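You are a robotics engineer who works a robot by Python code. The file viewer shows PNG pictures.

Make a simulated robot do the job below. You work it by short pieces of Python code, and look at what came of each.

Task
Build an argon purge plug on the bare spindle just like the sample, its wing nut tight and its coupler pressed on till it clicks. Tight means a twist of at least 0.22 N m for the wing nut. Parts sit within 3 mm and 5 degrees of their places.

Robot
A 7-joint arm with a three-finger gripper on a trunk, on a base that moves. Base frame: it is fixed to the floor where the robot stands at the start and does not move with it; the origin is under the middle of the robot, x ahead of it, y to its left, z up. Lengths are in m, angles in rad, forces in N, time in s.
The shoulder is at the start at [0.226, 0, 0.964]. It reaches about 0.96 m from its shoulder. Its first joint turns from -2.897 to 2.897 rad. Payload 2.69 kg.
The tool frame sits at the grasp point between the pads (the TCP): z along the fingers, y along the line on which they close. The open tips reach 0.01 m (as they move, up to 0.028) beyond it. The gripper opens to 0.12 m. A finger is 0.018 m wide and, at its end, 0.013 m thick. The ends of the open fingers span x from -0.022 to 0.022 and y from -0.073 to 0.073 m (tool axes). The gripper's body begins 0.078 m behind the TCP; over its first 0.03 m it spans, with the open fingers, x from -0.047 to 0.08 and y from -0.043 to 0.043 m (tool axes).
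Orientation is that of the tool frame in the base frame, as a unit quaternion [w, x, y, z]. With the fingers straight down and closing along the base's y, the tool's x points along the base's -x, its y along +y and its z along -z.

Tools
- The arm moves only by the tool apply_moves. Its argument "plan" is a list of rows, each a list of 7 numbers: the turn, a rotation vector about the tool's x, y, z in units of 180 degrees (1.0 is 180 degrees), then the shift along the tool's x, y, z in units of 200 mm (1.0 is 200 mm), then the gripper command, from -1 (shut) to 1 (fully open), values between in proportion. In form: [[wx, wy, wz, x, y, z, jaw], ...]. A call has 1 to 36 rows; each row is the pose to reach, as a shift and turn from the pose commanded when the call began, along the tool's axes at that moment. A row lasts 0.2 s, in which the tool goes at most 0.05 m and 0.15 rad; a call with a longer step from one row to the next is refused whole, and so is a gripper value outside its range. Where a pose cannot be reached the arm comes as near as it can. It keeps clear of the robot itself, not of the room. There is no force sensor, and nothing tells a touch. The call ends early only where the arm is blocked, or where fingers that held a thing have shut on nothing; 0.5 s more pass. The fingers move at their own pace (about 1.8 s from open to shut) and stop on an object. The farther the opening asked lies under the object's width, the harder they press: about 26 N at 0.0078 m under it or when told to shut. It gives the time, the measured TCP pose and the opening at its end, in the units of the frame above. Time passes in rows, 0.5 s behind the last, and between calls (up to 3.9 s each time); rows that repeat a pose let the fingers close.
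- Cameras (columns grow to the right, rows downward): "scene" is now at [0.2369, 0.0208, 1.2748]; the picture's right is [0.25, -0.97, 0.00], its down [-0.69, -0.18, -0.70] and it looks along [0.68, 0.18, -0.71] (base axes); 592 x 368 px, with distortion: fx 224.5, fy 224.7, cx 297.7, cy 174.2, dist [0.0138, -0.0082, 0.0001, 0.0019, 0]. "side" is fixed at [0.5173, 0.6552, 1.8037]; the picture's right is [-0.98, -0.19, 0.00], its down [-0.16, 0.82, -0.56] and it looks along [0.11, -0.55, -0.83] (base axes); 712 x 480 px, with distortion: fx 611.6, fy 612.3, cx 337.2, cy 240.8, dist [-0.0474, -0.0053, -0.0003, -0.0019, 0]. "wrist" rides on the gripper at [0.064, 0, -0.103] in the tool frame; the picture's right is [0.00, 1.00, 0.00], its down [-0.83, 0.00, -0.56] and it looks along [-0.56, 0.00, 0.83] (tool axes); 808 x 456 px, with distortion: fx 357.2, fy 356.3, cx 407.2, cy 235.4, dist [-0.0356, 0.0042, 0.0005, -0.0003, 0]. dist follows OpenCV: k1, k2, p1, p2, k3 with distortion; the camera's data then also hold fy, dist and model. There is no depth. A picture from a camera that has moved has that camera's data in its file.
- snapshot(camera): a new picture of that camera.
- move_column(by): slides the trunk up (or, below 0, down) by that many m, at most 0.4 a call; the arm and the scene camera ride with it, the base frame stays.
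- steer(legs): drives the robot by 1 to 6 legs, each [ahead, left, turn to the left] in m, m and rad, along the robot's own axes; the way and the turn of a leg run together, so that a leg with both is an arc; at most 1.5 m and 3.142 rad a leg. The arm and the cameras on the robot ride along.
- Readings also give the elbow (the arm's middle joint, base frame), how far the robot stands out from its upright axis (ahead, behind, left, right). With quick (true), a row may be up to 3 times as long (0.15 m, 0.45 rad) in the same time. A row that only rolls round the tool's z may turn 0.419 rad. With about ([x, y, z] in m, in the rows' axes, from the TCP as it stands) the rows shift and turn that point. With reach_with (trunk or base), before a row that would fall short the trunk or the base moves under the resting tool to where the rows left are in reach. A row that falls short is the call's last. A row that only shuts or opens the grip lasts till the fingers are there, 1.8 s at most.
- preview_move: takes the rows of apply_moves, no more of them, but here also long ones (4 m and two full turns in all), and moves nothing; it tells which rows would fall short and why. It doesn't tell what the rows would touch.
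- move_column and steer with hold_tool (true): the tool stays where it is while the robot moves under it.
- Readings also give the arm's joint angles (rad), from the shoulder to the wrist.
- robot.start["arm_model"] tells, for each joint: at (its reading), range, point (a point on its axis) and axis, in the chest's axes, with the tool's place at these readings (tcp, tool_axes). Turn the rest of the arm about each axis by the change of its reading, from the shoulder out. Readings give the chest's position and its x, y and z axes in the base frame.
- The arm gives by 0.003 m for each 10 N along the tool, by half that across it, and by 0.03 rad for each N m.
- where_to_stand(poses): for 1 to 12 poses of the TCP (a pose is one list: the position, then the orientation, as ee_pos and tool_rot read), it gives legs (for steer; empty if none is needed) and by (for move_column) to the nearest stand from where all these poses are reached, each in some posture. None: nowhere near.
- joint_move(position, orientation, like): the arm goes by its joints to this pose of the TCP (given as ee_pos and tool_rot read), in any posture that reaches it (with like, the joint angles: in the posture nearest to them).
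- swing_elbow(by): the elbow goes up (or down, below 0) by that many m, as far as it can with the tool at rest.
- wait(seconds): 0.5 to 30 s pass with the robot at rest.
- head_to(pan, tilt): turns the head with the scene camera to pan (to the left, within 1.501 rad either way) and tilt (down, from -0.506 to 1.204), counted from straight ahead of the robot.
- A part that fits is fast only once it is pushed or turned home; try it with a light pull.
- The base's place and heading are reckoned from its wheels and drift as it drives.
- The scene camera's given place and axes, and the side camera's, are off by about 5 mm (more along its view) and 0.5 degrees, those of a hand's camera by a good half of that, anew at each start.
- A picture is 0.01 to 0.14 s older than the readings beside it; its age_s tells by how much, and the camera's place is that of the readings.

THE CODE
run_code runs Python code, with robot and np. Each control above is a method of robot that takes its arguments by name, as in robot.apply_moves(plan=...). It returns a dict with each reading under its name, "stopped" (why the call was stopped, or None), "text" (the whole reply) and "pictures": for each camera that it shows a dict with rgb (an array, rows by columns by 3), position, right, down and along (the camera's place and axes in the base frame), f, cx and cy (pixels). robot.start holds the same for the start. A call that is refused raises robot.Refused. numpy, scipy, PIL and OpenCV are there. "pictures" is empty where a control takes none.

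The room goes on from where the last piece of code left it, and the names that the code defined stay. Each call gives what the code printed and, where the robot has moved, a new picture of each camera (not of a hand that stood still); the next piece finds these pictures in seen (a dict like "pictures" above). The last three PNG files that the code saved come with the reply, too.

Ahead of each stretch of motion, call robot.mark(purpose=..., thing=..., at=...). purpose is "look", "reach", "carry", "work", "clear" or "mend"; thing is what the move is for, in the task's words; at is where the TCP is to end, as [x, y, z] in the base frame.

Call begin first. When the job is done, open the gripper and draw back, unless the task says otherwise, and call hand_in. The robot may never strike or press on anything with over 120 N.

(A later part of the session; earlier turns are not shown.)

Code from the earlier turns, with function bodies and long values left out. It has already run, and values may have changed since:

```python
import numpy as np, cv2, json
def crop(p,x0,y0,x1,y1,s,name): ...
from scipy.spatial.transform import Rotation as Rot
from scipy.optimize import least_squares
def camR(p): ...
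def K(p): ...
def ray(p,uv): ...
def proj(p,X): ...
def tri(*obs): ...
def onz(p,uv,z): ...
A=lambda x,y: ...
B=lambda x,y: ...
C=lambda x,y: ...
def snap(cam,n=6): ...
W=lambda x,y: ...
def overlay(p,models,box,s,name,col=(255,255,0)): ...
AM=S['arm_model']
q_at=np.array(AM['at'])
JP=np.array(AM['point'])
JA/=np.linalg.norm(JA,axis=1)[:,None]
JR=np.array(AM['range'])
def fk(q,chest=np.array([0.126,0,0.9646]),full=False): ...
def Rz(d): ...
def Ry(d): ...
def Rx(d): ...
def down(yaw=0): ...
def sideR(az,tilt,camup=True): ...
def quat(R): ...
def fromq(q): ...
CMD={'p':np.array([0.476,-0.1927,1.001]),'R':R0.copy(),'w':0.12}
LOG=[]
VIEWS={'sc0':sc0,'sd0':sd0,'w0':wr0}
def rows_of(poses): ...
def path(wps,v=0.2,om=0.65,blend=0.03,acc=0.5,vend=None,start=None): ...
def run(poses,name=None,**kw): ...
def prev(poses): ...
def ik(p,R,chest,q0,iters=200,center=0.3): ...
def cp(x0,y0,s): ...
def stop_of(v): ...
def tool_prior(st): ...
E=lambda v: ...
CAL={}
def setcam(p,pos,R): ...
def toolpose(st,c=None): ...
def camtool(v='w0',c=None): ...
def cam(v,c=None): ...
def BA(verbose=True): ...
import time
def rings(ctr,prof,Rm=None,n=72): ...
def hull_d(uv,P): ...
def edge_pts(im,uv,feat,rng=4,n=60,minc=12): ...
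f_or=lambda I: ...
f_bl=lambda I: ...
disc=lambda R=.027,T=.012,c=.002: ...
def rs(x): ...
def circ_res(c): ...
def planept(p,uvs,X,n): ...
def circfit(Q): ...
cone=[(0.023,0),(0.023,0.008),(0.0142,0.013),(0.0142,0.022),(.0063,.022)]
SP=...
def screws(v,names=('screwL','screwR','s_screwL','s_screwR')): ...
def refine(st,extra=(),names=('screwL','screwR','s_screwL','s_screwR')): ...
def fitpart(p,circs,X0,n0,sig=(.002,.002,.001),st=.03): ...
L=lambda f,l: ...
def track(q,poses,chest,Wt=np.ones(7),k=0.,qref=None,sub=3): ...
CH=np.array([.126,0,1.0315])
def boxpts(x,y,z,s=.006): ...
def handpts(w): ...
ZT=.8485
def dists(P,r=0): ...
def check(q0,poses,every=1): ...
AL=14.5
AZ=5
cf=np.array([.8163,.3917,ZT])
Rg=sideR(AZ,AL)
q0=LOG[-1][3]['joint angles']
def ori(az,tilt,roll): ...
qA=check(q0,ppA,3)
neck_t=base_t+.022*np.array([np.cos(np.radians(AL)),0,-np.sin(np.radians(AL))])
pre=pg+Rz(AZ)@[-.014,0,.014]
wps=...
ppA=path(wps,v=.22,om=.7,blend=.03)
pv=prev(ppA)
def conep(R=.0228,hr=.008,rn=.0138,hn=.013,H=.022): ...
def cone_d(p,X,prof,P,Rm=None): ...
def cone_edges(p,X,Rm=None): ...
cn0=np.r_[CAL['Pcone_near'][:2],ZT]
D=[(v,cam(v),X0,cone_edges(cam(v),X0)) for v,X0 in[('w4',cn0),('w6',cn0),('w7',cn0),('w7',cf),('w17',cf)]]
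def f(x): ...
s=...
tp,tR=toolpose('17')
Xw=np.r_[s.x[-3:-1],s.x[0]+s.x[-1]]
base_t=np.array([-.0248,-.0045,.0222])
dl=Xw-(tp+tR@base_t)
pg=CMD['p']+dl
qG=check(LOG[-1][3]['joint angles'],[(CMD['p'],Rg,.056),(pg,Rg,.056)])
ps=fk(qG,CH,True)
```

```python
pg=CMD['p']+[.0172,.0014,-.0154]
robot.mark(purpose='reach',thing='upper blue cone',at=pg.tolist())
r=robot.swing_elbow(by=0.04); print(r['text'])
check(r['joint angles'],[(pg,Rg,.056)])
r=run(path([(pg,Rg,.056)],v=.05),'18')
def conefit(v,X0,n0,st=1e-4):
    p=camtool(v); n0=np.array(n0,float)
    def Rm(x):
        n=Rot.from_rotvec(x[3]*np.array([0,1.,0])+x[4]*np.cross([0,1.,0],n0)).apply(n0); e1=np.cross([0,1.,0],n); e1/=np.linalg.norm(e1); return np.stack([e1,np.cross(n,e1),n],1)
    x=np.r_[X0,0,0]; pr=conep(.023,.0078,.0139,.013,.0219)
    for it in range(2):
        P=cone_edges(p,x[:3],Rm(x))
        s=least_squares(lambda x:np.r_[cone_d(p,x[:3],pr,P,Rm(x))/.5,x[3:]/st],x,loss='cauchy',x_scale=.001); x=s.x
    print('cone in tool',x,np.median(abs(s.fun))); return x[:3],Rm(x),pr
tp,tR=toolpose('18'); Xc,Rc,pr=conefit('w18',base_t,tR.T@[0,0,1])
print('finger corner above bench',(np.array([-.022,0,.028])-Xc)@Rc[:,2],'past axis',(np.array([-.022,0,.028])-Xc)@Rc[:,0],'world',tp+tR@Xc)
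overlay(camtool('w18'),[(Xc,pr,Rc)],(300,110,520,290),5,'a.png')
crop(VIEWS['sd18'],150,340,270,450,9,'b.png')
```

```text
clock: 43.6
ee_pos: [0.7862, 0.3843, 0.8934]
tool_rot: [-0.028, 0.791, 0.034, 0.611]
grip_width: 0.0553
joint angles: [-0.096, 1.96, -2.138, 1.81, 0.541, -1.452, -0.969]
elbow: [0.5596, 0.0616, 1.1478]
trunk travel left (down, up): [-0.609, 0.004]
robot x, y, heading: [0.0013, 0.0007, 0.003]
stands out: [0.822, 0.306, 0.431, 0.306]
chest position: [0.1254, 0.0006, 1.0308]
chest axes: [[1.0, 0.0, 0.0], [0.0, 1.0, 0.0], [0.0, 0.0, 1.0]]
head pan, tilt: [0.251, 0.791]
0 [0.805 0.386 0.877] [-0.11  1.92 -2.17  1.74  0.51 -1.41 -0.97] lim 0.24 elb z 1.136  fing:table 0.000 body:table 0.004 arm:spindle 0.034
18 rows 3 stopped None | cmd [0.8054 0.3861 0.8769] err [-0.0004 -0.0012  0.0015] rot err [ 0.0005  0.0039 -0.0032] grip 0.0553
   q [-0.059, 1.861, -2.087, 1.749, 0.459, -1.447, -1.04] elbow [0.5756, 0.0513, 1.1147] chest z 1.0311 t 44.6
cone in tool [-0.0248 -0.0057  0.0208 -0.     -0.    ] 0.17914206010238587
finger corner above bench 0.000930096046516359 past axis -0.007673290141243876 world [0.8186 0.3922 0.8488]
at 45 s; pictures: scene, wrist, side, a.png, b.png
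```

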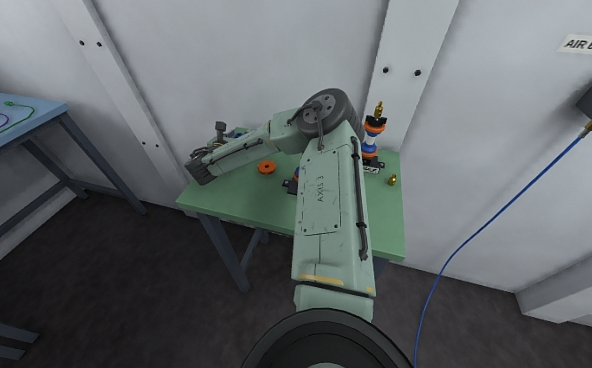

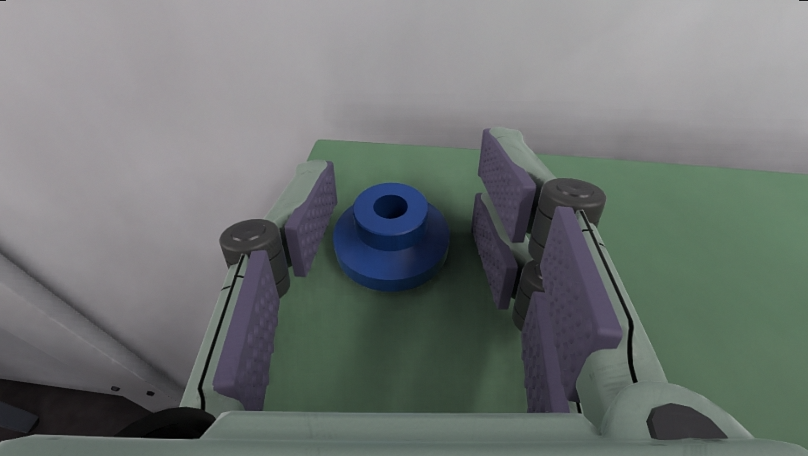

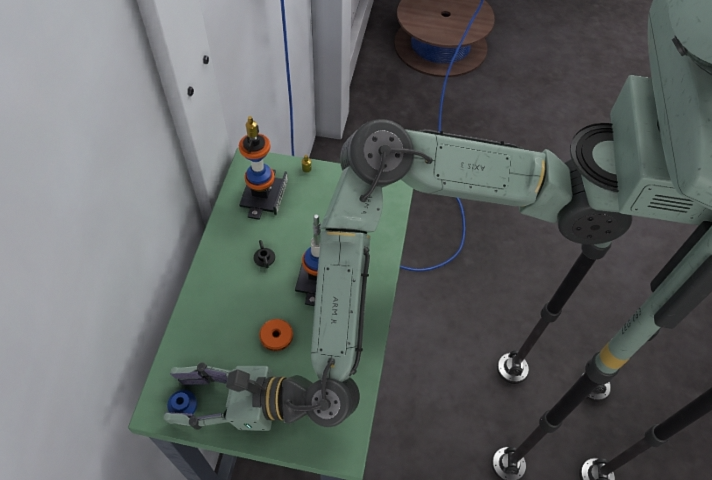

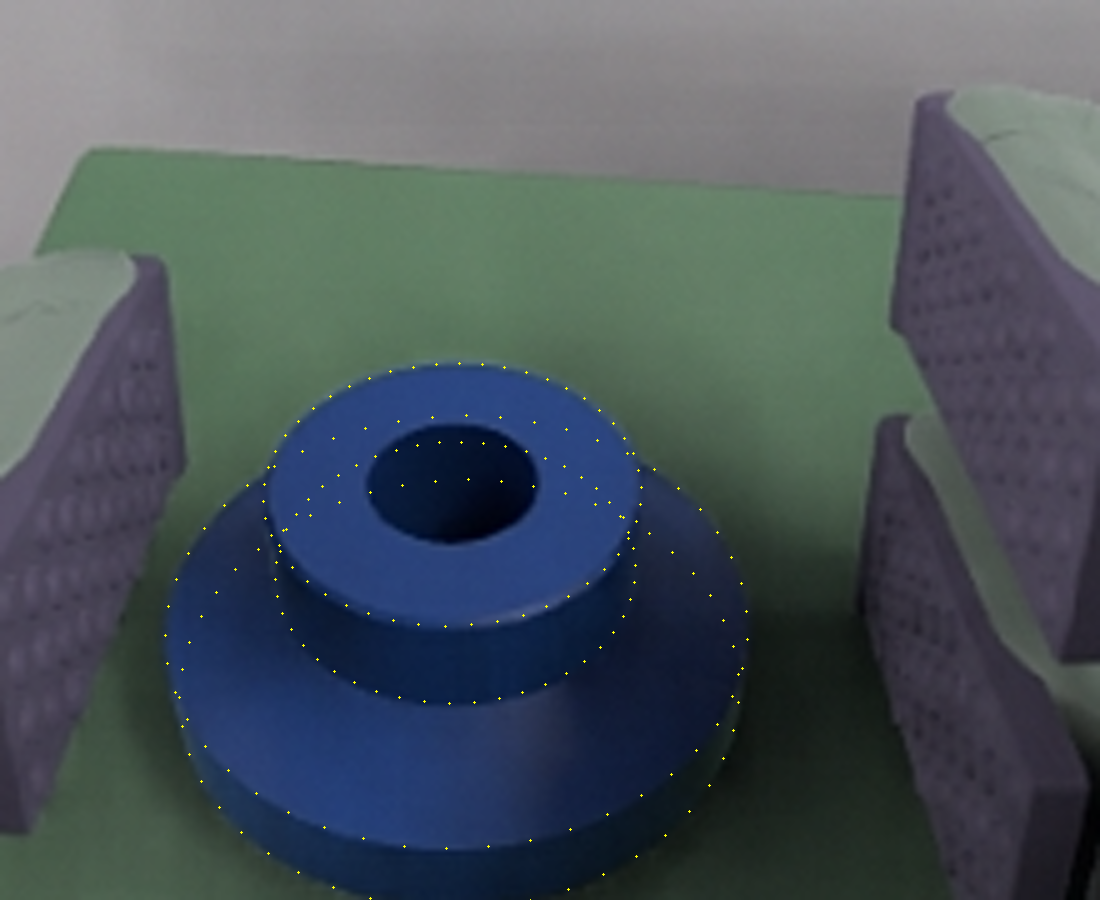

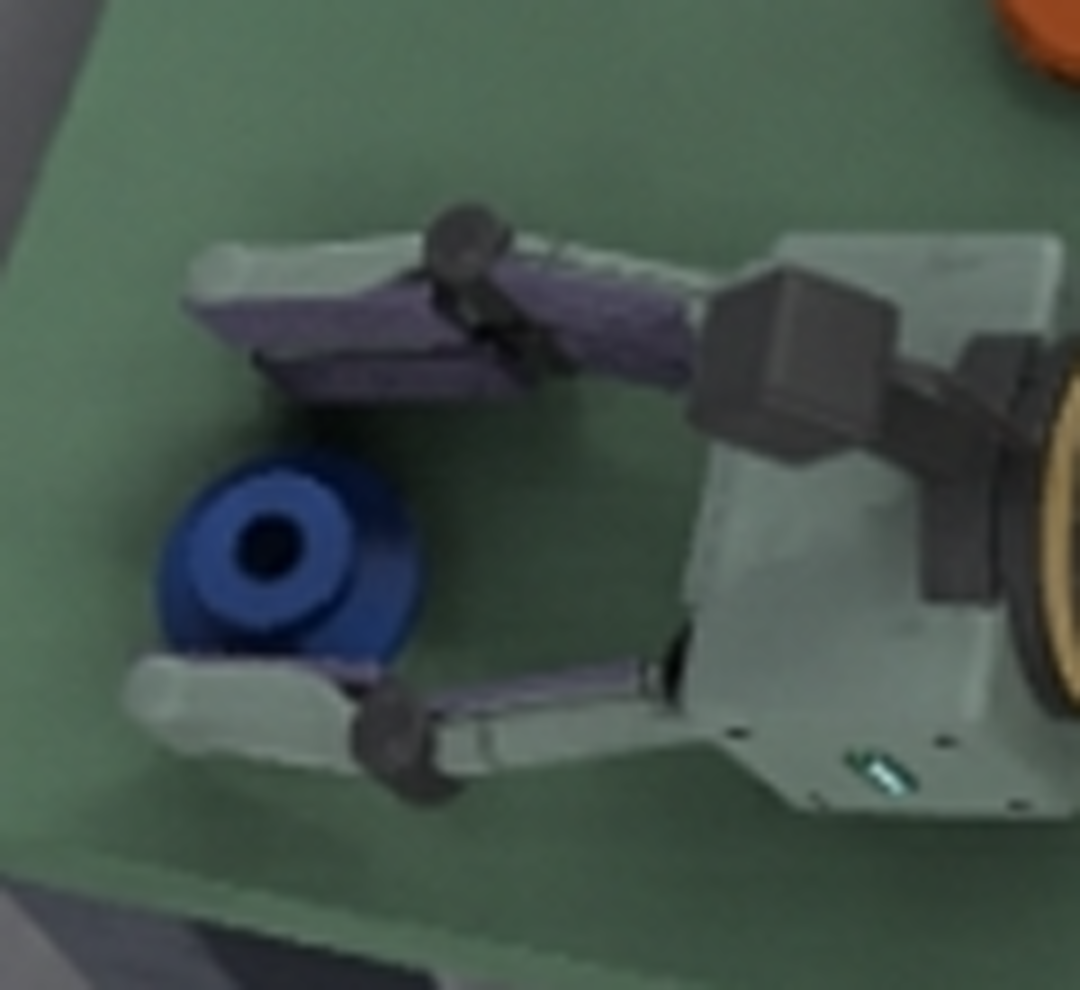

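```python
r=run([(pg,Rg,.033)],'19')
Xc,Rc,pr=conefit('w19',Xc+[0,.0012,0],Rc[:,2],st=.1)
overlay(camtool('w19'),[(Xc,pr,Rc)],(300,120,520,300),5,'a.png')
tilt=np.degrees(np.arccos((toolpose('19')[1]@Rc[:,2])[2])); print('tilt',tilt)
if .0345<r['grip_width']<.038 and tilt<4:
    robot.mark(purpose='carry',thing='upper blue cone',at=[.642,.106,.98])
    r=run(path([(pg+[-.004,0,.04],Rg,.033)],v=.09),'20')
    Xc,Rc,pr=conefit('w20',Xc,Rc[:,2],st=.1)
    overlay(camtool('w20'),[(Xc,pr,Rc)],(300,120,520,300),5,'b.png')
    print(toolpose('20')[1]@Rc[:,2])
```

```text
19 rows 1 stopped None | cmd [0.8054 0.3861 0.8769] err [-0.0004 -0.0012  0.0014] rot err [ 0.0005  0.0039 -0.0032] grip 0.0354
   q [-0.059, 1.861, -2.087, 1.749, 0.459, -1.447, -1.04] elbow [0.5756, 0.0513, 1.1147] chest z 1.0311 t 45.3
cone in tool [-0.0251 -0.0049  0.0214  0.0135 -0.0139] 0.18759283398060234
tilt 1.1050871923906396
20 rows 4 stopped None | cmd [0.8014 0.3861 0.9169] err [-0.0015  0.0002  0.001 ] rot err [ 0.0011 -0.0017 -0.0004] grip 0.0354
   q [-0.014, 1.873, -1.983, 1.778, 0.473, -1.477, -1.127] elbow [0.5744, 0.0384, 1.1253] chest z 1.0326 t 46.6
cone in tool [-0.0252 -0.0049  0.0216 -0.0004  0.0004] 0.19643646864187758
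[-0.0169 -0.0148  0.9997]
at 47 s; pictures: scene, wrist, side, a.png, b.png
```

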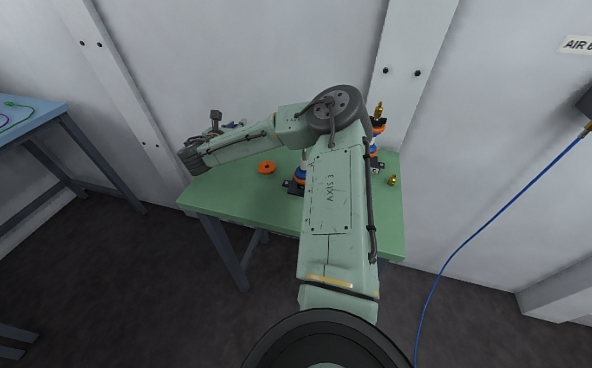

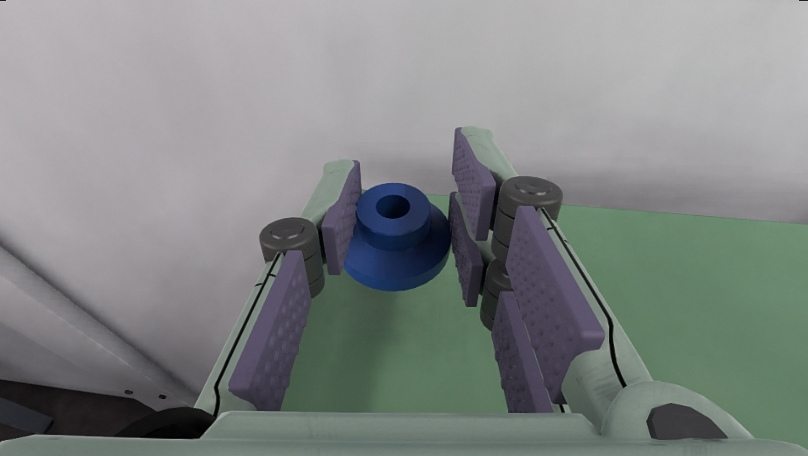

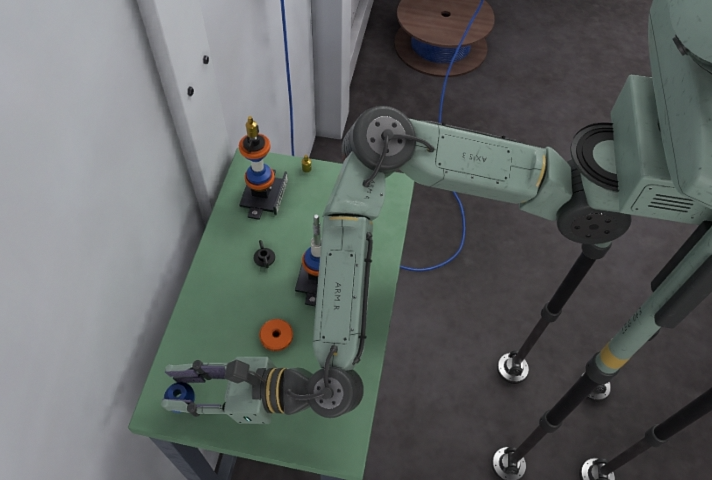

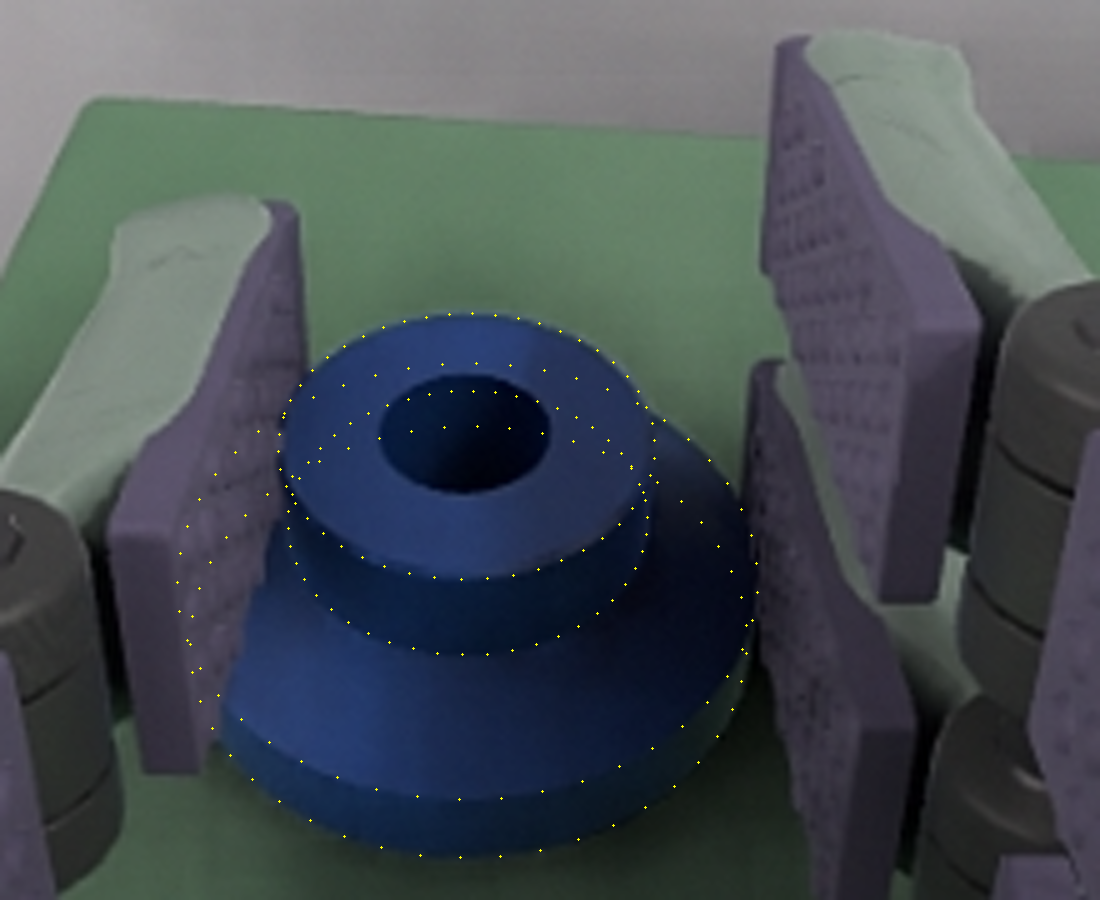

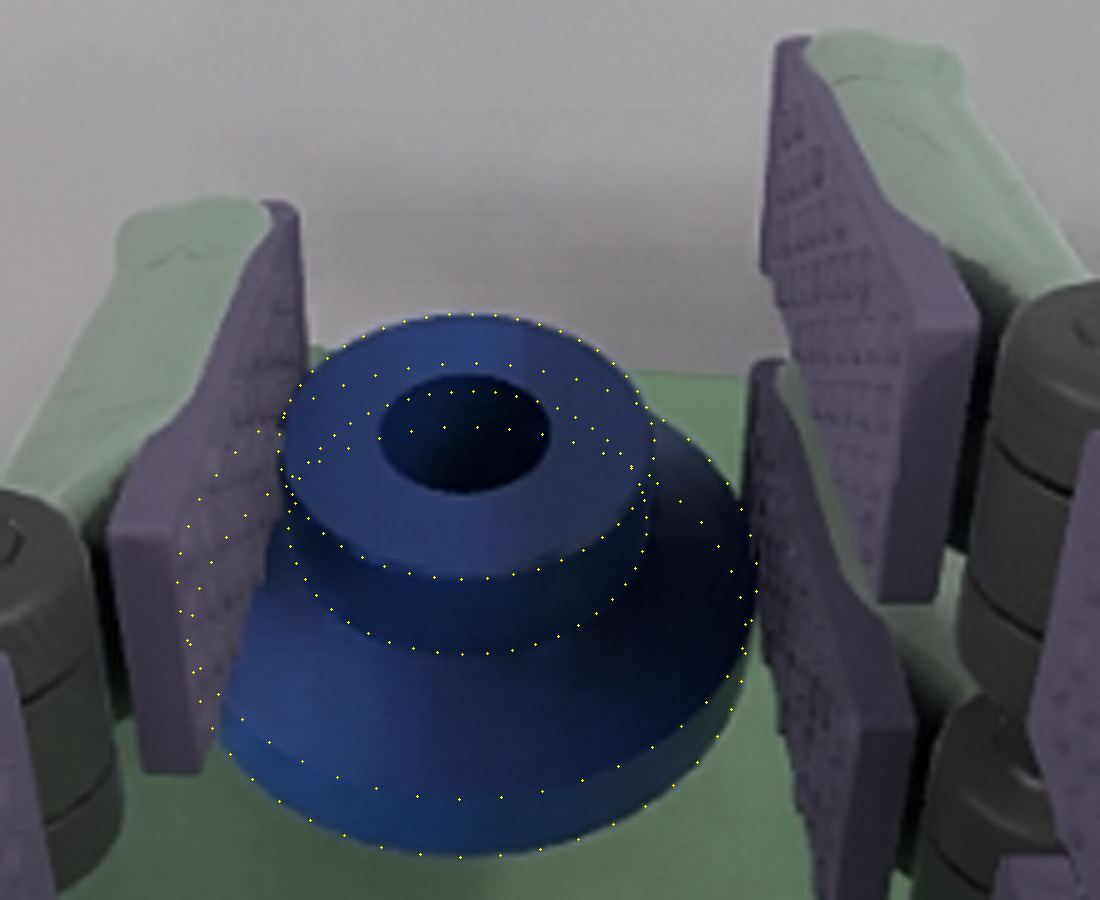

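```python
def align(R,n_t,target):
    a=R@n_t; v=np.cross(a,target); return Rot.from_rotvec(v/np.linalg.norm(v)*np.arcsin(np.linalg.norm(v))).as_matrix()@R
AZ2=62
neck_t=Xc+.022*Rc[:,2]
Rf=align(ori(AZ2,-AL,180),Rc[:,2],[0,0,-1.]); pf=np.r_[SP,1.046]-Rf@neck_t-[0,0,.001]; print(pf)
w_=.033
wps=[(pg+[-.012,-.012,.13],ori(7,14,15),w_),((.75,.25,1.11),ori(32,3,95),w_),(pf+[.008,.012,.045],ori(AZ2-3,-AL+1,175),w_),(pf,Rf,w_)]
ppB=path(wps,v=.2,om=.68,blend=.025); print(len(ppB)); qB=check(LOG[-1][3]['joint angles'],ppB,2); pv=prev(ppB+[(pf-[0,0,.055],Rf,w_)])
```

```text
[0.6425 0.1066 1.0369]
28
0 [0.8   0.385 0.928] [ 0.    1.88 -1.96  1.79  0.48 -1.47 -1.12] lim 0.28 elb z 1.130  fing:table 0.050 body:table 0.055 arm:spindle 0.029
2 [0.794 0.375 0.995] [ 0.1   1.94 -1.81  1.86  0.53 -1.47 -1.03] lim 0.22 elb z 1.155  fing:wall 0.066 body:table 0.119 arm:spindle 0.058
4 [0.786 0.354 1.024] [ 0.25  1.92 -1.67  1.96  0.53 -1.41 -0.89] lim 0.24 elb z 1.153  fing:wall 0.073 body:discL 0.146 arm:spindle 0.062
6 [0.778 0.33  1.044] [ 0.39  1.86 -1.55  2.06  0.49 -1.33 -0.74] lim 0.31 elb z 1.134  fing:wall 0.081 body:spindle 0.124 arm:spindle 0.062
8 [0.77  0.306 1.063] [ 0.52  1.76 -1.44  2.15  0.46 -1.25 -0.6 ] lim 0.40 elb z 1.104  fing:wall 0.090 body:spindle 0.095 arm:spindle 0.064
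10 [0.761 0.283 1.083] [ 0.62  1.64 -1.35  2.22  0.43 -1.17 -0.48] lim 0.35 elb z 1.065  fing:wall 0.099 body:spindle 0.073 arm:spindle 0.068
12 [0.753 0.259 1.103] [ 0.7   1.51 -1.26  2.28  0.4  -1.09 -0.36] lim 0.29 elb z 1.020  fing:spindle 0.091 body:spindle 0.057 arm:spindle 0.073
14 [0.739 0.236 1.107] [ 0.79  1.38 -1.2   2.33  0.48 -0.99 -0.28] lim 0.23 elb z 0.977  fing:spindle 0.070 body:spindle 0.043 arm:table 0.069
16 [0.722 0.213 1.102] [ 0.89  1.27 -1.16  2.37  0.63 -0.87 -0.23] lim 0.19 elb z 0.938  fing:spindle 0.045 body:spindle 0.030 arm:table 0.056
18 [0.704 0.19  1.097] [ 1.    1.17 -1.15  2.4   0.81 -0.74 -0.2 ] lim 0.16 elb z 0.903  fing:spindle 0.027 body:spindle 0.023 arm:table 0.063
20 [0.687 0.167 1.092] [ 1.12  1.08 -1.18  2.42  1.03 -0.61 -0.21] lim 0.15 elb z 0.873  fing:spindle 0.023 body:spindle 0.024 arm:table 0.057
22 [0.67  0.144 1.087] [ 1.24  1.   -1.23  2.43  1.3  -0.5  -0.27] lim 0.14 elb z 0.848  fing:spindle 0.023 body:spindle 0.040 arm:table 0.055
24 [0.652 0.121 1.08 ] [ 1.36  0.89 -1.28  2.43  1.62 -0.47 -0.4 ] lim 0.13 elb z 0.813  fing:spindle 0.024 body:spacer 0.061 arm:table 0.044
26 [0.644 0.108 1.043] [ 1.46  0.71 -1.36  2.4   1.85 -0.6  -0.67] lim 0.17 elb z 0.762  fing:spindle 0.008 body:stack 0.059 arm:table 0.018
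27 [0.643 0.107 1.037] [ 1.48  0.68 -1.38  2.39  1.88 -0.62 -0.7 ] lim 0.18 elb z 0.755  fing:spindle 0.006 body:stack 0.059 arm:table 0.013
every row is in reach
at 47 s; pictures: scene, wrist, side
```

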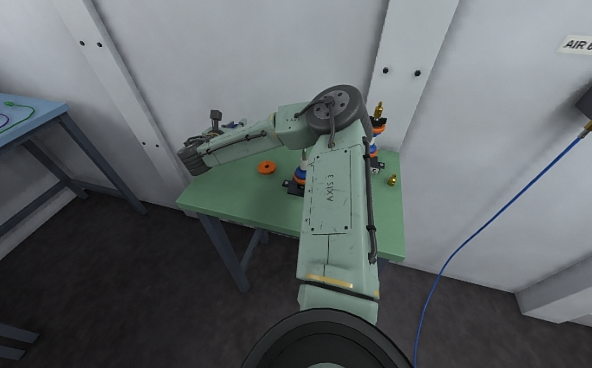

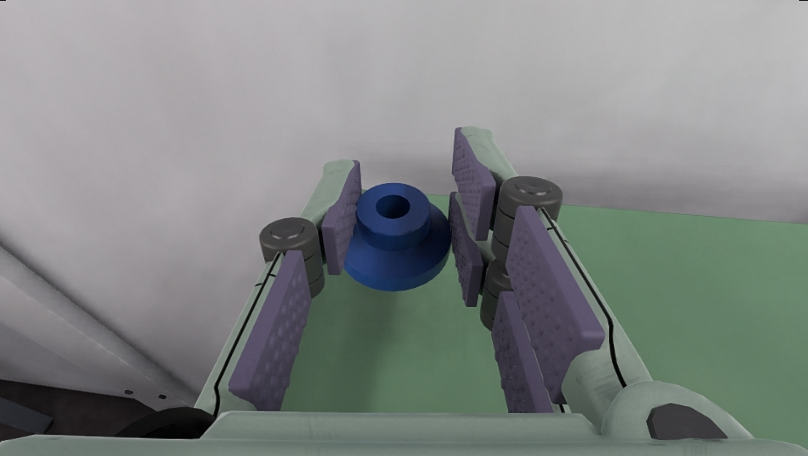

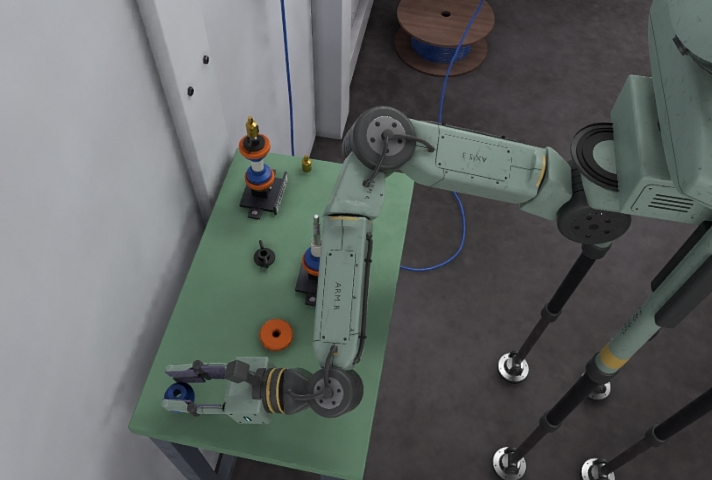

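```python
def checkq(qs,w,extra=None):
    for i,q in enumerate(qs):
        p,R,ps,_=fk(q,CH,True); t=np.linspace(0,1,12)[:,None]
        arm=np.vstack([ps[1]+t*(ps[3]-ps[1]),ps[5]+t*1.35*(ps[4]-ps[5]),ps[3:4]]); rr=np.r_[[.06]*12,[.052]*12,.08]
        f,b=handpts(w); s=''
        if extra is not None: f=np.vstack([f,extra])
        for nm,d in(('fing',dists(p+f@R.T)),('body',dists(p+b@R.T)),('arm',dists(arm,rr))):
            k=min(d,key=d.get); s+=' %s:%s %.3f'%(nm,k,d[k])
        print(i,p.round(3),'z-axis',R[:,2].round(2),'elb',ps[3].round(3),s)
qn=np.array(LOG[-1][3]['joint angles'])
cpts=rings(Xc,pr,Rc,n=16)
for seed in ([1.49,1.56,-1.74,2.4,1.02,0.39,0.43],[1.45,1.75,-1.74,2.4,.6,0.45,0.9]):
    qf,e,m,_=ik(pf+[0,0,.03],Rf,CH,seed,30,center=0); print(qf,e)
    checkq([qn+(qf-qn)*t for t in np.linspace(0,1,15)],.035,cpts)
    qu=track(qn,[(pg+[-.012,-.012,.16],Rg)],CH,sub=10)[-1]; print('from raised')
    checkq([qu+(qf-qu)*t for t in np.linspace(0,1,15)],.035,cpts)
```

```text
[ 1.4925  1.586  -1.667   2.4026  1.0504  0.3864  0.4619] 3.492713878417041e-16
0 [0.801 0.386 0.917] z-axis [ 0.96  0.08 -0.25] elb [0.573 0.037 1.125]  fing:table 0.038 body:table 0.044 arm:spindle 0.026
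1 [0.809 0.361 0.886] z-axis [ 0.92  0.13 -0.37] elb [ 0.577 -0.     1.119]  fing:table 0.002 body:table 0.023 arm:spindle 0.005
2 [0.81  0.337 0.86 ] z-axis [ 0.86  0.19 -0.47] elb [ 0.577 -0.038  1.112]  fing:table 0.000 body:table 0.008 arm:spindle -0.011
3 [0.805 0.316 0.84 ] z-axis [ 0.79  0.25 -0.55] elb [ 0.572 -0.075  1.106]  fing:table 0.000 body:discL 0.000 arm:spindle -0.019
4 [0.797 0.297 0.827] z-axis [ 0.72  0.33 -0.61] elb [ 0.563 -0.112  1.099]  fing:discL 0.000 body:discL 0.000 arm:spindle -0.021
5 [0.785 0.281 0.822] z-axis [ 0.65  0.42 -0.63] elb [ 0.55  -0.148  1.093]  fing:discL 0.000 body:discL 0.000 arm:spindle -0.027
6 [0.771 0.266 0.825] z-axis [ 0.59  0.51 -0.62] elb [ 0.533 -0.183  1.086]  fing:discL 0.000 body:stack 0.000 arm:spindle -0.031
7 [0.757 0.252 0.836] z-axis [ 0.54  0.6  -0.59] elb [ 0.513 -0.215  1.08 ]  fing:discL 0.000 body:spindle 0.000 arm:spindle -0.034
8 [0.742 0.238 0.854] z-axis [ 0.5   0.69 -0.52] elb [ 0.489 -0.245  1.073]  fing:discL 0.000 body:spindle 0.000 arm:spacer -0.011
9 [0.728 0.224 0.879] z-axis [ 0.48  0.77 -0.43] elb [ 0.461 -0.272  1.066]  fing:discL 0.000 body:spindle 0.000 arm:spacer 0.020
10 [0.713 0.207 0.91 ] z-axis [ 0.46  0.83 -0.32] elb [ 0.431 -0.297  1.06 ]  fing:stack 0.000 body:spindle 0.000 arm:spacer 0.053
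11 [0.699 0.187 0.946] z-axis [ 0.46  0.87 -0.18] elb [ 0.398 -0.317  1.053]  fing:spindle 0.000 body:spindle 0.000 arm:spacer 0.086
12 [0.682 0.164 0.985] z-axis [ 0.45  0.89 -0.04] elb [ 0.364 -0.334  1.047]  fing:spindle 0.000 body:spacer 0.010 arm:table 0.093
13 [0.664 0.137 1.026] z-axis [0.45 0.88 0.11] elb [ 0.327 -0.347  1.04 ]  fing:spindle 0.007 body:stack 0.039 arm:table 0.098
14 [0.643 0.107 1.067] z-axis [0.45 0.85 0.27] elb [ 0.289 -0.356  1.034]  fing:spindle 0.022 body:stack 0.071 arm:table 0.104
from raised
0 [0.793 0.374 1.037] z-axis [ 0.96  0.08 -0.25] elb [0.549 0.007 1.194]  fing:wall 0.065 body:table 0.164 arm:spindle 0.101
1 [0.805 0.352 1.   ] z-axis [ 0.93  0.14 -0.35] elb [ 0.553 -0.027  1.183]  fing:wall 0.053 body:discL 0.135 arm:spindle 0.075
2 [0.81  0.331 0.967] z-axis [ 0.87  0.2  -0.44] elb [ 0.554 -0.061  1.172]  fing:wall 0.048 body:discL 0.106 arm:spindle 0.050
3 [0.808 0.31  0.939] z-axis [ 0.82  0.27 -0.51] elb [ 0.55  -0.095  1.161]  fing:table 0.046 body:discL 0.079 arm:spindle 0.026
4 [0.802 0.291 0.918] z-axis [ 0.75  0.35 -0.56] elb [ 0.542 -0.129  1.15 ]  fing:table 0.022 body:spindle 0.056 arm:spindle 0.005
5 [0.791 0.274 0.903] z-axis [ 0.69  0.43 -0.58] elb [ 0.531 -0.162  1.139]  fing:table 0.008 body:spindle 0.026 arm:spindle -0.014
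6 [0.778 0.258 0.896] z-axis [ 0.63  0.52 -0.58] elb [ 0.516 -0.194  1.128]  fing:table 0.003 body:spindle 0.001 arm:spindle -0.029
7 [0.764 0.244 0.897] z-axis [ 0.57  0.61 -0.55] elb [ 0.497 -0.224  1.116]  fing:table 0.004 body:spindle 0.000 arm:spindle -0.029
8 [0.748 0.23  0.905] z-axis [ 0.53  0.69 -0.49] elb [ 0.475 -0.252  1.104]  fing:table 0.010 body:spindle 0.000 arm:spindle 0.000
9 [0.732 0.215 0.919] z-axis [ 0.5   0.76 -0.41] elb [ 0.45  -0.278  1.093]  fing:stack 0.006 body:spindle 0.000 arm:spindle 0.032
10 [0.716 0.199 0.941] z-axis [ 0.48  0.82 -0.3 ] elb [ 0.422 -0.3    1.081]  fing:spacer 0.000 body:spindle 0.000 arm:spindle 0.065
11 [0.7   0.181 0.967] z-axis [ 0.47  0.87 -0.18] elb [ 0.391 -0.32   1.069]  fing:spindle 0.000 body:spindle 0.000 arm:spindle 0.096
12 [0.682 0.159 0.998] z-axis [ 0.46  0.89 -0.04] elb [ 0.359 -0.336  1.057]  fing:spindle 0.000 body:spacer 0.018 arm:table 0.106
13 [0.664 0.135 1.032] z-axis [0.46 0.88 0.11] elb [ 0.324 -0.348  1.045]  fing:spindle 0.006 body:stack 0.043 arm:table 0.104
14 [0.643 0.107 1.067] z-axis [0.45 0.85 0.27] elb [ 0.289 -0.356  1.034]  fing:spindle 0.022 body:stack 0.071 arm:table 0.104
[ 1.5026  1.4365 -1.6095  2.4026  0.7107  0.2696  0.7586] 3.6218957879416295e-16
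0 [0.801 0.386 0.917] z-axis [ 0.96  0.08 -0.25] elb [0.573 0.037 1.125]  fing:table 0.038 body:table 0.044 arm:spindle 0.026
1 [0.809 0.363 0.887] z-axis [ 0.93  0.13 -0.36] elb [ 0.578 -0.     1.115]  fing:table 0.003 body:table 0.023 arm:spindle 0.003
2 [0.812 0.34  0.863] z-axis [ 0.87  0.19 -0.44] elb [ 0.578 -0.039  1.105]  fing:table 0.000 body:table 0.007 arm:spindle -0.012
3 [0.809 0.32  0.844] z-axis [ 0.82  0.26 -0.51] elb [ 0.574 -0.077  1.095]  fing:table 0.000 body:discL 0.000 arm:spindle -0.018
4 [0.803 0.302 0.833] z-axis [ 0.76  0.34 -0.55] elb [ 0.565 -0.114  1.085]  fing:discL 0.000 body:discL 0.000 arm:spindle -0.020
5 [0.794 0.285 0.83 ] z-axis [ 0.7   0.42 -0.57] elb [ 0.552 -0.151  1.074]  fing:discL 0.000 body:discL 0.000 arm:spindle -0.024
6 [0.783 0.27  0.834] z-axis [ 0.65  0.51 -0.56] elb [ 0.535 -0.186  1.064]  fing:discL 0.000 body:stack 0.000 arm:spacer -0.030
7 [0.771 0.255 0.846] z-axis [ 0.61  0.6  -0.52] elb [ 0.514 -0.218  1.054]  fing:discL 0.000 body:spindle 0.000 arm:spacer -0.037
8 [0.759 0.24  0.864] z-axis [ 0.58  0.68 -0.45] elb [ 0.489 -0.248  1.044]  fing:discL 0.000 body:spindle 0.000 arm:spacer -0.016
9 [0.745 0.223 0.889] z-axis [ 0.55  0.75 -0.37] elb [ 0.461 -0.275  1.033]  fing:table 0.000 body:spindle 0.000 arm:spacer 0.016
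10 [0.73  0.205 0.919] z-axis [ 0.53  0.81 -0.26] elb [ 0.43  -0.299  1.023]  fing:stack 0.000 body:spindle 0.000 arm:spacer 0.049
11 [0.713 0.184 0.954] z-axis [ 0.52  0.84 -0.14] elb [ 0.396 -0.319  1.013]  fing:spindle 0.000 body:spindle 0.000 arm:spacer 0.083
12 [0.693 0.16  0.99 ] z-axis [ 0.5   0.87 -0.  ] elb [ 0.361 -0.335  1.002]  fing:spindle 0.000 body:spacer 0.007 arm:table 0.091
13 [0.67  0.134 1.029] z-axis [0.48 0.87 0.13] elb [ 0.324 -0.346  0.992]  fing:spindle 0.002 body:stack 0.037 arm:table 0.095
14 [0.643 0.107 1.067] z-axis [0.45 0.85 0.27] elb [ 0.285 -0.353  0.982]  fing:spindle 0.022 body:stack 0.071 arm:table 0.099
from raised
0 [0.793 0.374 1.037] z-axis [ 0.96  0.08 -0.25] elb [0.549 0.007 1.194]  fing:wall 0.065 body:table 0.164 arm:spindle 0.101
1 [0.806 0.353 1.002] z-axis [ 0.93  0.14 -0.34] elb [ 0.555 -0.027  1.18 ]  fing:wall 0.052 body:table 0.136 arm:spindle 0.072
2 [0.813 0.332 0.971] z-axis [ 0.89  0.21 -0.41] elb [ 0.556 -0.062  1.166]  fing:wall 0.045 body:discL 0.107 arm:spindle 0.045
3 [0.814 0.312 0.945] z-axis [ 0.84  0.28 -0.47] elb [ 0.553 -0.097  1.151]  fing:wall 0.046 body:discL 0.080 arm:spindle 0.020
4 [0.81  0.293 0.925] z-axis [ 0.79  0.35 -0.51] elb [ 0.546 -0.132  1.136]  fing:table 0.030 body:spindle 0.056 arm:spindle -0.002
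5 [0.802 0.275 0.913] z-axis [ 0.73  0.44 -0.52] elb [ 0.535 -0.166  1.121]  fing:table 0.017 body:spindle 0.027 arm:spindle -0.019
6 [0.792 0.259 0.907] z-axis [ 0.69  0.52 -0.51] elb [ 0.519 -0.198  1.106]  fing:table 0.015 body:spindle 0.003 arm:spindle -0.028
7 [0.779 0.243 0.908] z-axis [ 0.64  0.6  -0.48] elb [ 0.5   -0.229  1.091]  fing:table 0.016 body:spindle 0.000 arm:spindle -0.029
8 [0.765 0.228 0.916] z-axis [ 0.6   0.68 -0.42] elb [ 0.477 -0.257  1.075]  fing:table 0.021 body:spindle 0.000 arm:spindle -0.001
9 [0.749 0.212 0.93 ] z-axis [ 0.57  0.74 -0.34] elb [ 0.45  -0.282  1.06 ]  fing:stack 0.017 body:spindle 0.000 arm:spindle 0.031
10 [0.732 0.194 0.95 ] z-axis [ 0.55  0.8  -0.24] elb [ 0.421 -0.304  1.044]  fing:spacer 0.007 body:spindle 0.000 arm:spindle 0.064
11 [0.714 0.176 0.975] z-axis [ 0.53  0.84 -0.13] elb [ 0.39  -0.323  1.029]  fing:spindle 0.000 body:spindle 0.000 arm:spacer 0.095
12 [0.693 0.155 1.004] z-axis [ 0.51  0.86 -0.  ] elb [ 0.356 -0.337  1.013]  fing:spindle 0.000 body:spacer 0.017 arm:table 0.104
13 [0.669 0.132 1.035] z-axis [0.48 0.87 0.13] elb [ 0.321 -0.347  0.997]  fing:spindle 0.001 body:stack 0.042 arm:table 0.101
14 [0.643 0.107 1.067] z-axis [0.45 0.85 0.27] elb [ 0.285 -0.353  0.982]  fing:spindle 0.022 body:stack 0.071 arm:table 0.099
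at 47 s; pictures: none, as the robot has not moved
```

```python
def fkf(q,chest=CH):
    R=np.eye(3);t=np.zeros(3);ps=np.zeros((7,3));ax=np.zeros((7,3))
    for i in range(7):
        ps[i]=R@JP[i]+t+chest;ax[i]=R@JA[i]; Ri=E(JA[i]*(q[i]-q_at[i])); t=R@(JP[i]-Ri@JP[i])+t; R=R@Ri
    return R@TCP0+t+chest,R@TAX,ps,ax
TCP0=np.array(AM['tcp']); TAX=np.array(AM['tool_axes']).T; MID=JR.mean(1); HALF=(JR[:,1]-JR[:,0])/2
LG=lambda R:cv2.Rodrigues(R)[0].ravel()
def track2(q,poses,grad,sub=2):
    q=np.array(q,float); out=[]; p0,Ra=fkf(q)[:2]
    for p,R,*_ in poses:
        rv=LG(R@Ra.T)
        for t in np.arange(1,sub+1)/sub:
            pt,Rt=p0+(p-p0)*t,E(rv*t)@Ra
            for it in range(2):
                pp_,RR,ps,ax=fkf(q); e=np.r_[pt-pp_,LG(Rt@RR.T)]; J=np.vstack([np.cross(ax,pp_-ps).T,ax.T])
                Jp=J.T@np.linalg.inv(J@J.T+1e-7*np.eye(6)); dq=Jp@e
                if it==0: dq-=(np.eye(7)-Jp@J)@grad(q)/sub
                q=q+dq
        p0,Ra=p,R; out.append(q.copy())
    return np.array(out)
lg={l[0]:l for l in LOG}; Q=lambda k:lg[k][3]['joint angles']; ST=lambda k:(lg[k][1],lg[k][2],0)
DS=[([1.765,1.682,-0.988,2.244,2.047,-1.937,0.604],path([((0.66,-0.025,0.965),down(),0),((0.681,-0.009,0.925),down(),0)],start=(np.array([.4758,-.1926,.9993]),down(),0)),Q('1')),
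(Q('3'),path([((0.724,0.039,1.03),down(18),0),((0.70,0.066,1.082),down(18),0),ST('4')],v=.18,start=ST('3')),Q('4')),
(Q('6'),path([ST('7')],start=ST('6')),Q('7')),(Q('11'),path([ST('12')],v=.12,start=ST('11')),Q('12')),
(Q('16'),ppA,Q('17')),([-0.096,1.96,-2.138,1.81,0.541,-1.452,-0.969],path([ST('18')],v=.05,start=ST('17')),Q('18')),(Q('19'),path([ST('20')],v=.09,start=ST('19')),Q('20'))]
def G(kind,a,k):
    if kind=='pow': return lambda q:k*np.sign(q-MID)*np.abs((q-MID)/HALF)**a
    if kind=='hinge': return lambda q:k*np.sign(q-MID)*np.maximum(0,np.abs(q-MID)-HALF+a)
    if kind=='rel': return lambda q:k*np.sign(q-MID)*np.maximum(0,np.abs(q-MID)/HALF-a)
res=[]
for kind,as_ in(('pow',(1,3,7)),('hinge',(.25,.35,.5)),('rel',(.6,.7,.8))):
    for a in as_:
        for k in(.03,.1,.3,.8):
            e=[track2(q,ps_,G(kind,a,k))[-1][1]-qe[1] for q,ps_,qe in DS]; res.append((np.linalg.norm(e),kind,a,k,np.round(e,3)))
res.sort(key=lambda r:r[0])
for r_ in res[:8]: print(r_)
```

```text
(np.float64(0.05080312304843353), 'rel', 0.7, 0.3, array([-0.031,  0.02 ,  0.003, -0.031,  0.012,  0.007, -0.007]))
(np.float64(0.06049714470502204), 'rel', 0.8, 0.8, array([-0.033,  0.012, -0.   , -0.038,  0.003,  0.017,  0.026]))
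(np.float64(0.07061502337468979), 'pow', 7, 0.1, array([-0.043,  0.011, -0.007, -0.037,  0.03 ,  0.024,  0.011]))
(np.float64(0.08510163544086756), 'hinge', 0.25, 0.8, array([-0.007, -0.011,  0.013, -0.017,  0.04 ,  0.05 ,  0.051]))
(np.float64(0.08797265889832302), 'hinge', 0.35, 0.3, array([-0.048,  0.008, -0.012, -0.048,  0.018,  0.039,  0.032]))
(np.float64(0.09454792387907983), 'hinge', 0.5, 0.3, array([-0.054,  0.001, -0.019, -0.065, -0.037,  0.002, -0.007]))
(np.float64(0.10226832306963131), 'rel', 0.8, 0.3, array([-0.035,  0.033,  0.004, -0.026,  0.064,  0.042,  0.041]))
(np.float64(0.10569098939406076), 'hinge', 0.5, 0.1, array([-0.055,  0.028, -0.003, -0.039,  0.058,  0.039,  0.031]))
at 47 s; pictures: none, as the robot has not moved
```

```python
GS=[G('rel',.7,.3),G('rel',.8,.8),G('pow',7,.1),G('rel',.65,.4)]
fH,bH=handpts(.035); HP=np.vstack([fH[::3],bH[::2],cpts])
def armpts(q):
    ps=fkf(q)[2]; t=np.linspace(0,1,10)[:,None]
    return np.vstack([ps[1]+t*(ps[3]-ps[1]),ps[5]+t*1.35*(ps[4]-ps[5]),ps[3:4]]),np.r_[[.06]*10,[.052]*10,.08],ps[3]
def mk(x):
    r1,t1,z1,az2,t2,r2,z2,x2,az3,t3,r3,z3=x
    return path([(np.r_[.79,.374,z1],ori(7,t1,r1),w_),((x2,.25,z2),ori(az2,t2,r2),w_),(np.r_[pf[:2]+[.015,.025],z3],ori(az3,t3,r3),w_),(pf+[0,0,.03],Rf,w_),(pf,Rf,w_)],v=.2,om=.68,blend=.025)
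def ev(pp,gs=GS):
    o=[]
    for g_ in gs:
        qs=track2(qn,pp,g_); ap=[armpts(q) for q in qs[2::2]]+[armpts(qs[-1])]
        o.append((ap[-1][2][2],min(min(dists(a,r_).values()) for a,r_,_ in ap),np.abs(np.diff(qs,axis=0)).max(),qs[-1][5],np.abs(np.diff(qs,axis=0)).sum()))
    return np.array(o)
rng=np.random.default_rng(0); out=[]; t=time.time()
while time.time()-t<45:
    x=np.array([rng.uniform(0,60),rng.uniform(8,25),rng.uniform(.98,1.06),rng.uniform(15,60),rng.uniform(-10,30),rng.uniform(40,130),rng.uniform(1.08,1.14),rng.uniform(.71,.77),rng.uniform(55,68),rng.uniform(-14,5),rng.uniform(140,180),rng.uniform(1.075,1.1)])
    pp=mk(x); hc=min(min(dists(p+HP@R.T).values()) for p,R,_ in pp[:-3])
    if hc<.017: continue
    o=ev(pp,GS[:1])
    if o[0,0]>.88: o=ev(pp); out.append((o[:,0].min(),o[:,1].min(),o[:,2].max(),hc,len(pp),x,o))
out.sort(key=lambda r:-min(r[0],.98)+.006*r[4]); print(len(out))
for r_ in out[:8]: print(np.round(r_[:5],3),r_[5].round(2),r_[6][:,0],r_[6][:,3],r_[6][0,4])
```

```text
22
[ 1.039  0.019  0.356  0.017 29.   ] [ 48.    12.89   1.05  31.79  -5.54  86.41   1.11   0.74  60.17 -11.43 150.23   1.1 ] [1.0558 1.0389 1.0522 1.0602] [0.5133 0.468  0.5034 0.5253] 9.682241089052077
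[ 1.052  0.006  0.476  0.021 30.   ] [ 51.6   20.14   0.99  19.96  -3.07  76.92   1.09   0.72  63.16 -11.73 148.52   1.1 ] [1.0644 1.0521 1.0666 1.0658] [0.5367 0.5032 0.5429 0.5407] 9.997030625178507
[ 1.01   0.006  0.253  0.021 30.   ] [ 48.37  10.06   1.01  17.96  -6.97  89.51   1.1    0.74  62.44 -12.98 149.84   1.1 ] [1.0259 1.0103 1.0283 1.0428] [0.4344 0.396  0.4406 0.4783] 9.739858182317054
[ 1.018  0.015  0.202  0.021 30.   ] [ 58.15  15.4    1.05  28.01  -9.5   96.16   1.12   0.73  56.4  -10.14 151.75   1.09] [1.0343 1.0183 1.0346 1.0473] [0.456  0.4154 0.4568 0.4903] 10.0070101655987
[ 1.026  0.022  0.251  0.022 30.   ] [ 34.63   8.66   1.03  39.93  -8.7   55.2    1.13   0.72  56.02  -9.78 149.64   1.1 ] [1.0421 1.0258 1.0379 1.0534] [0.4765 0.4343 0.4654 0.5066] 9.538227260687982
[ 1.055  0.008  0.469  0.021 30.   ] [ 35.05  11.96   0.98  46.08  -7.97  68.47   1.12   0.73  59.4    2.97 146.44   1.09] [1.0663 1.0552 1.0689 1.0576] [0.542  0.5116 0.5492 0.518 ] 9.662115423235532
[ 1.03   0.002  0.221  0.019 30.   ] [ 52.32  21.2    0.98  37.85  -7.5   90.38   1.12   0.73  56.55 -12.43 152.     1.1 ] [1.042  1.0297 1.0432 1.0502] [0.4762 0.4442 0.4792 0.4979] 9.653652267495223
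[ 1.027 -0.002  0.283  0.019 30.   ] [ 52.98   9.19   0.99  32.13  -8.6   86.61   1.11   0.74  62.03  -4.59 154.53   1.1 ] [1.0422 1.0265 1.0468 1.0523] [0.4766 0.4361 0.4888 0.5037] 9.724716679478277
at 47 s; pictures: none, as the robot has not moved
```

```python
x=out[4][5]; ppB=mk(x); print(ev(ppB)); pv=prev(ppB); assert 'every row' in pv['text']
r=run(ppB,'21')
VIEWS['w21']['rgb']=snap('wrist',4)['rgb']
Xc,Rc,pr=conefit('w21',Xc,Rc[:,2],st=.1); tp,tR=toolpose('21')
overlay(cam('w21'),[(tp+tR@Xc,pr,tR@Rc),((*SP,0),[(.0032,1.0311),(.006,1.012),(.006,.987),(.011,.9576)])],(300,20,520,300),4,'a.png')
crop(VIEWS['sd21'],275,160,375,290,9,'b.png')
crop(VIEWS['sc21'],275,100,375,200,10,'c.png')
print('axis',tR@Rc[:,2],'neck',tp+tR@(Xc+.022*Rc[:,2]))
```

```text
[[1.0421 0.0294 0.1706 0.4765 9.5382]
 [1.0258 0.0338 0.1669 0.4343 9.3164]
 [1.0379 0.0315 0.1693 0.4654 9.5135]
 [1.0534 0.0224 0.2515 0.5066 9.9658]]
every row is in reach
21 rows 30 stopped None | cmd [0.6425 0.1066 1.0369] err [-0.0027 -0.0003  0.0013] rot err [-0.0016  0.001  -0.0001] grip 0.0354
   q [1.491, 1.548, -1.745, 2.393, 0.99, 0.408, 0.438] elbow [0.2879, -0.3554, 1.017] chest z 1.0312 t 52.8
cone in tool [-0.0253 -0.0047  0.0215 -0.0136  0.0204] 0.11124854239915294
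axis [ 0.0249 -0.     -0.9997] neck [0.6516 0.1168 1.0464]
at 53 s; pictures: scene, wrist, side, a.png, b.png, c.png
```

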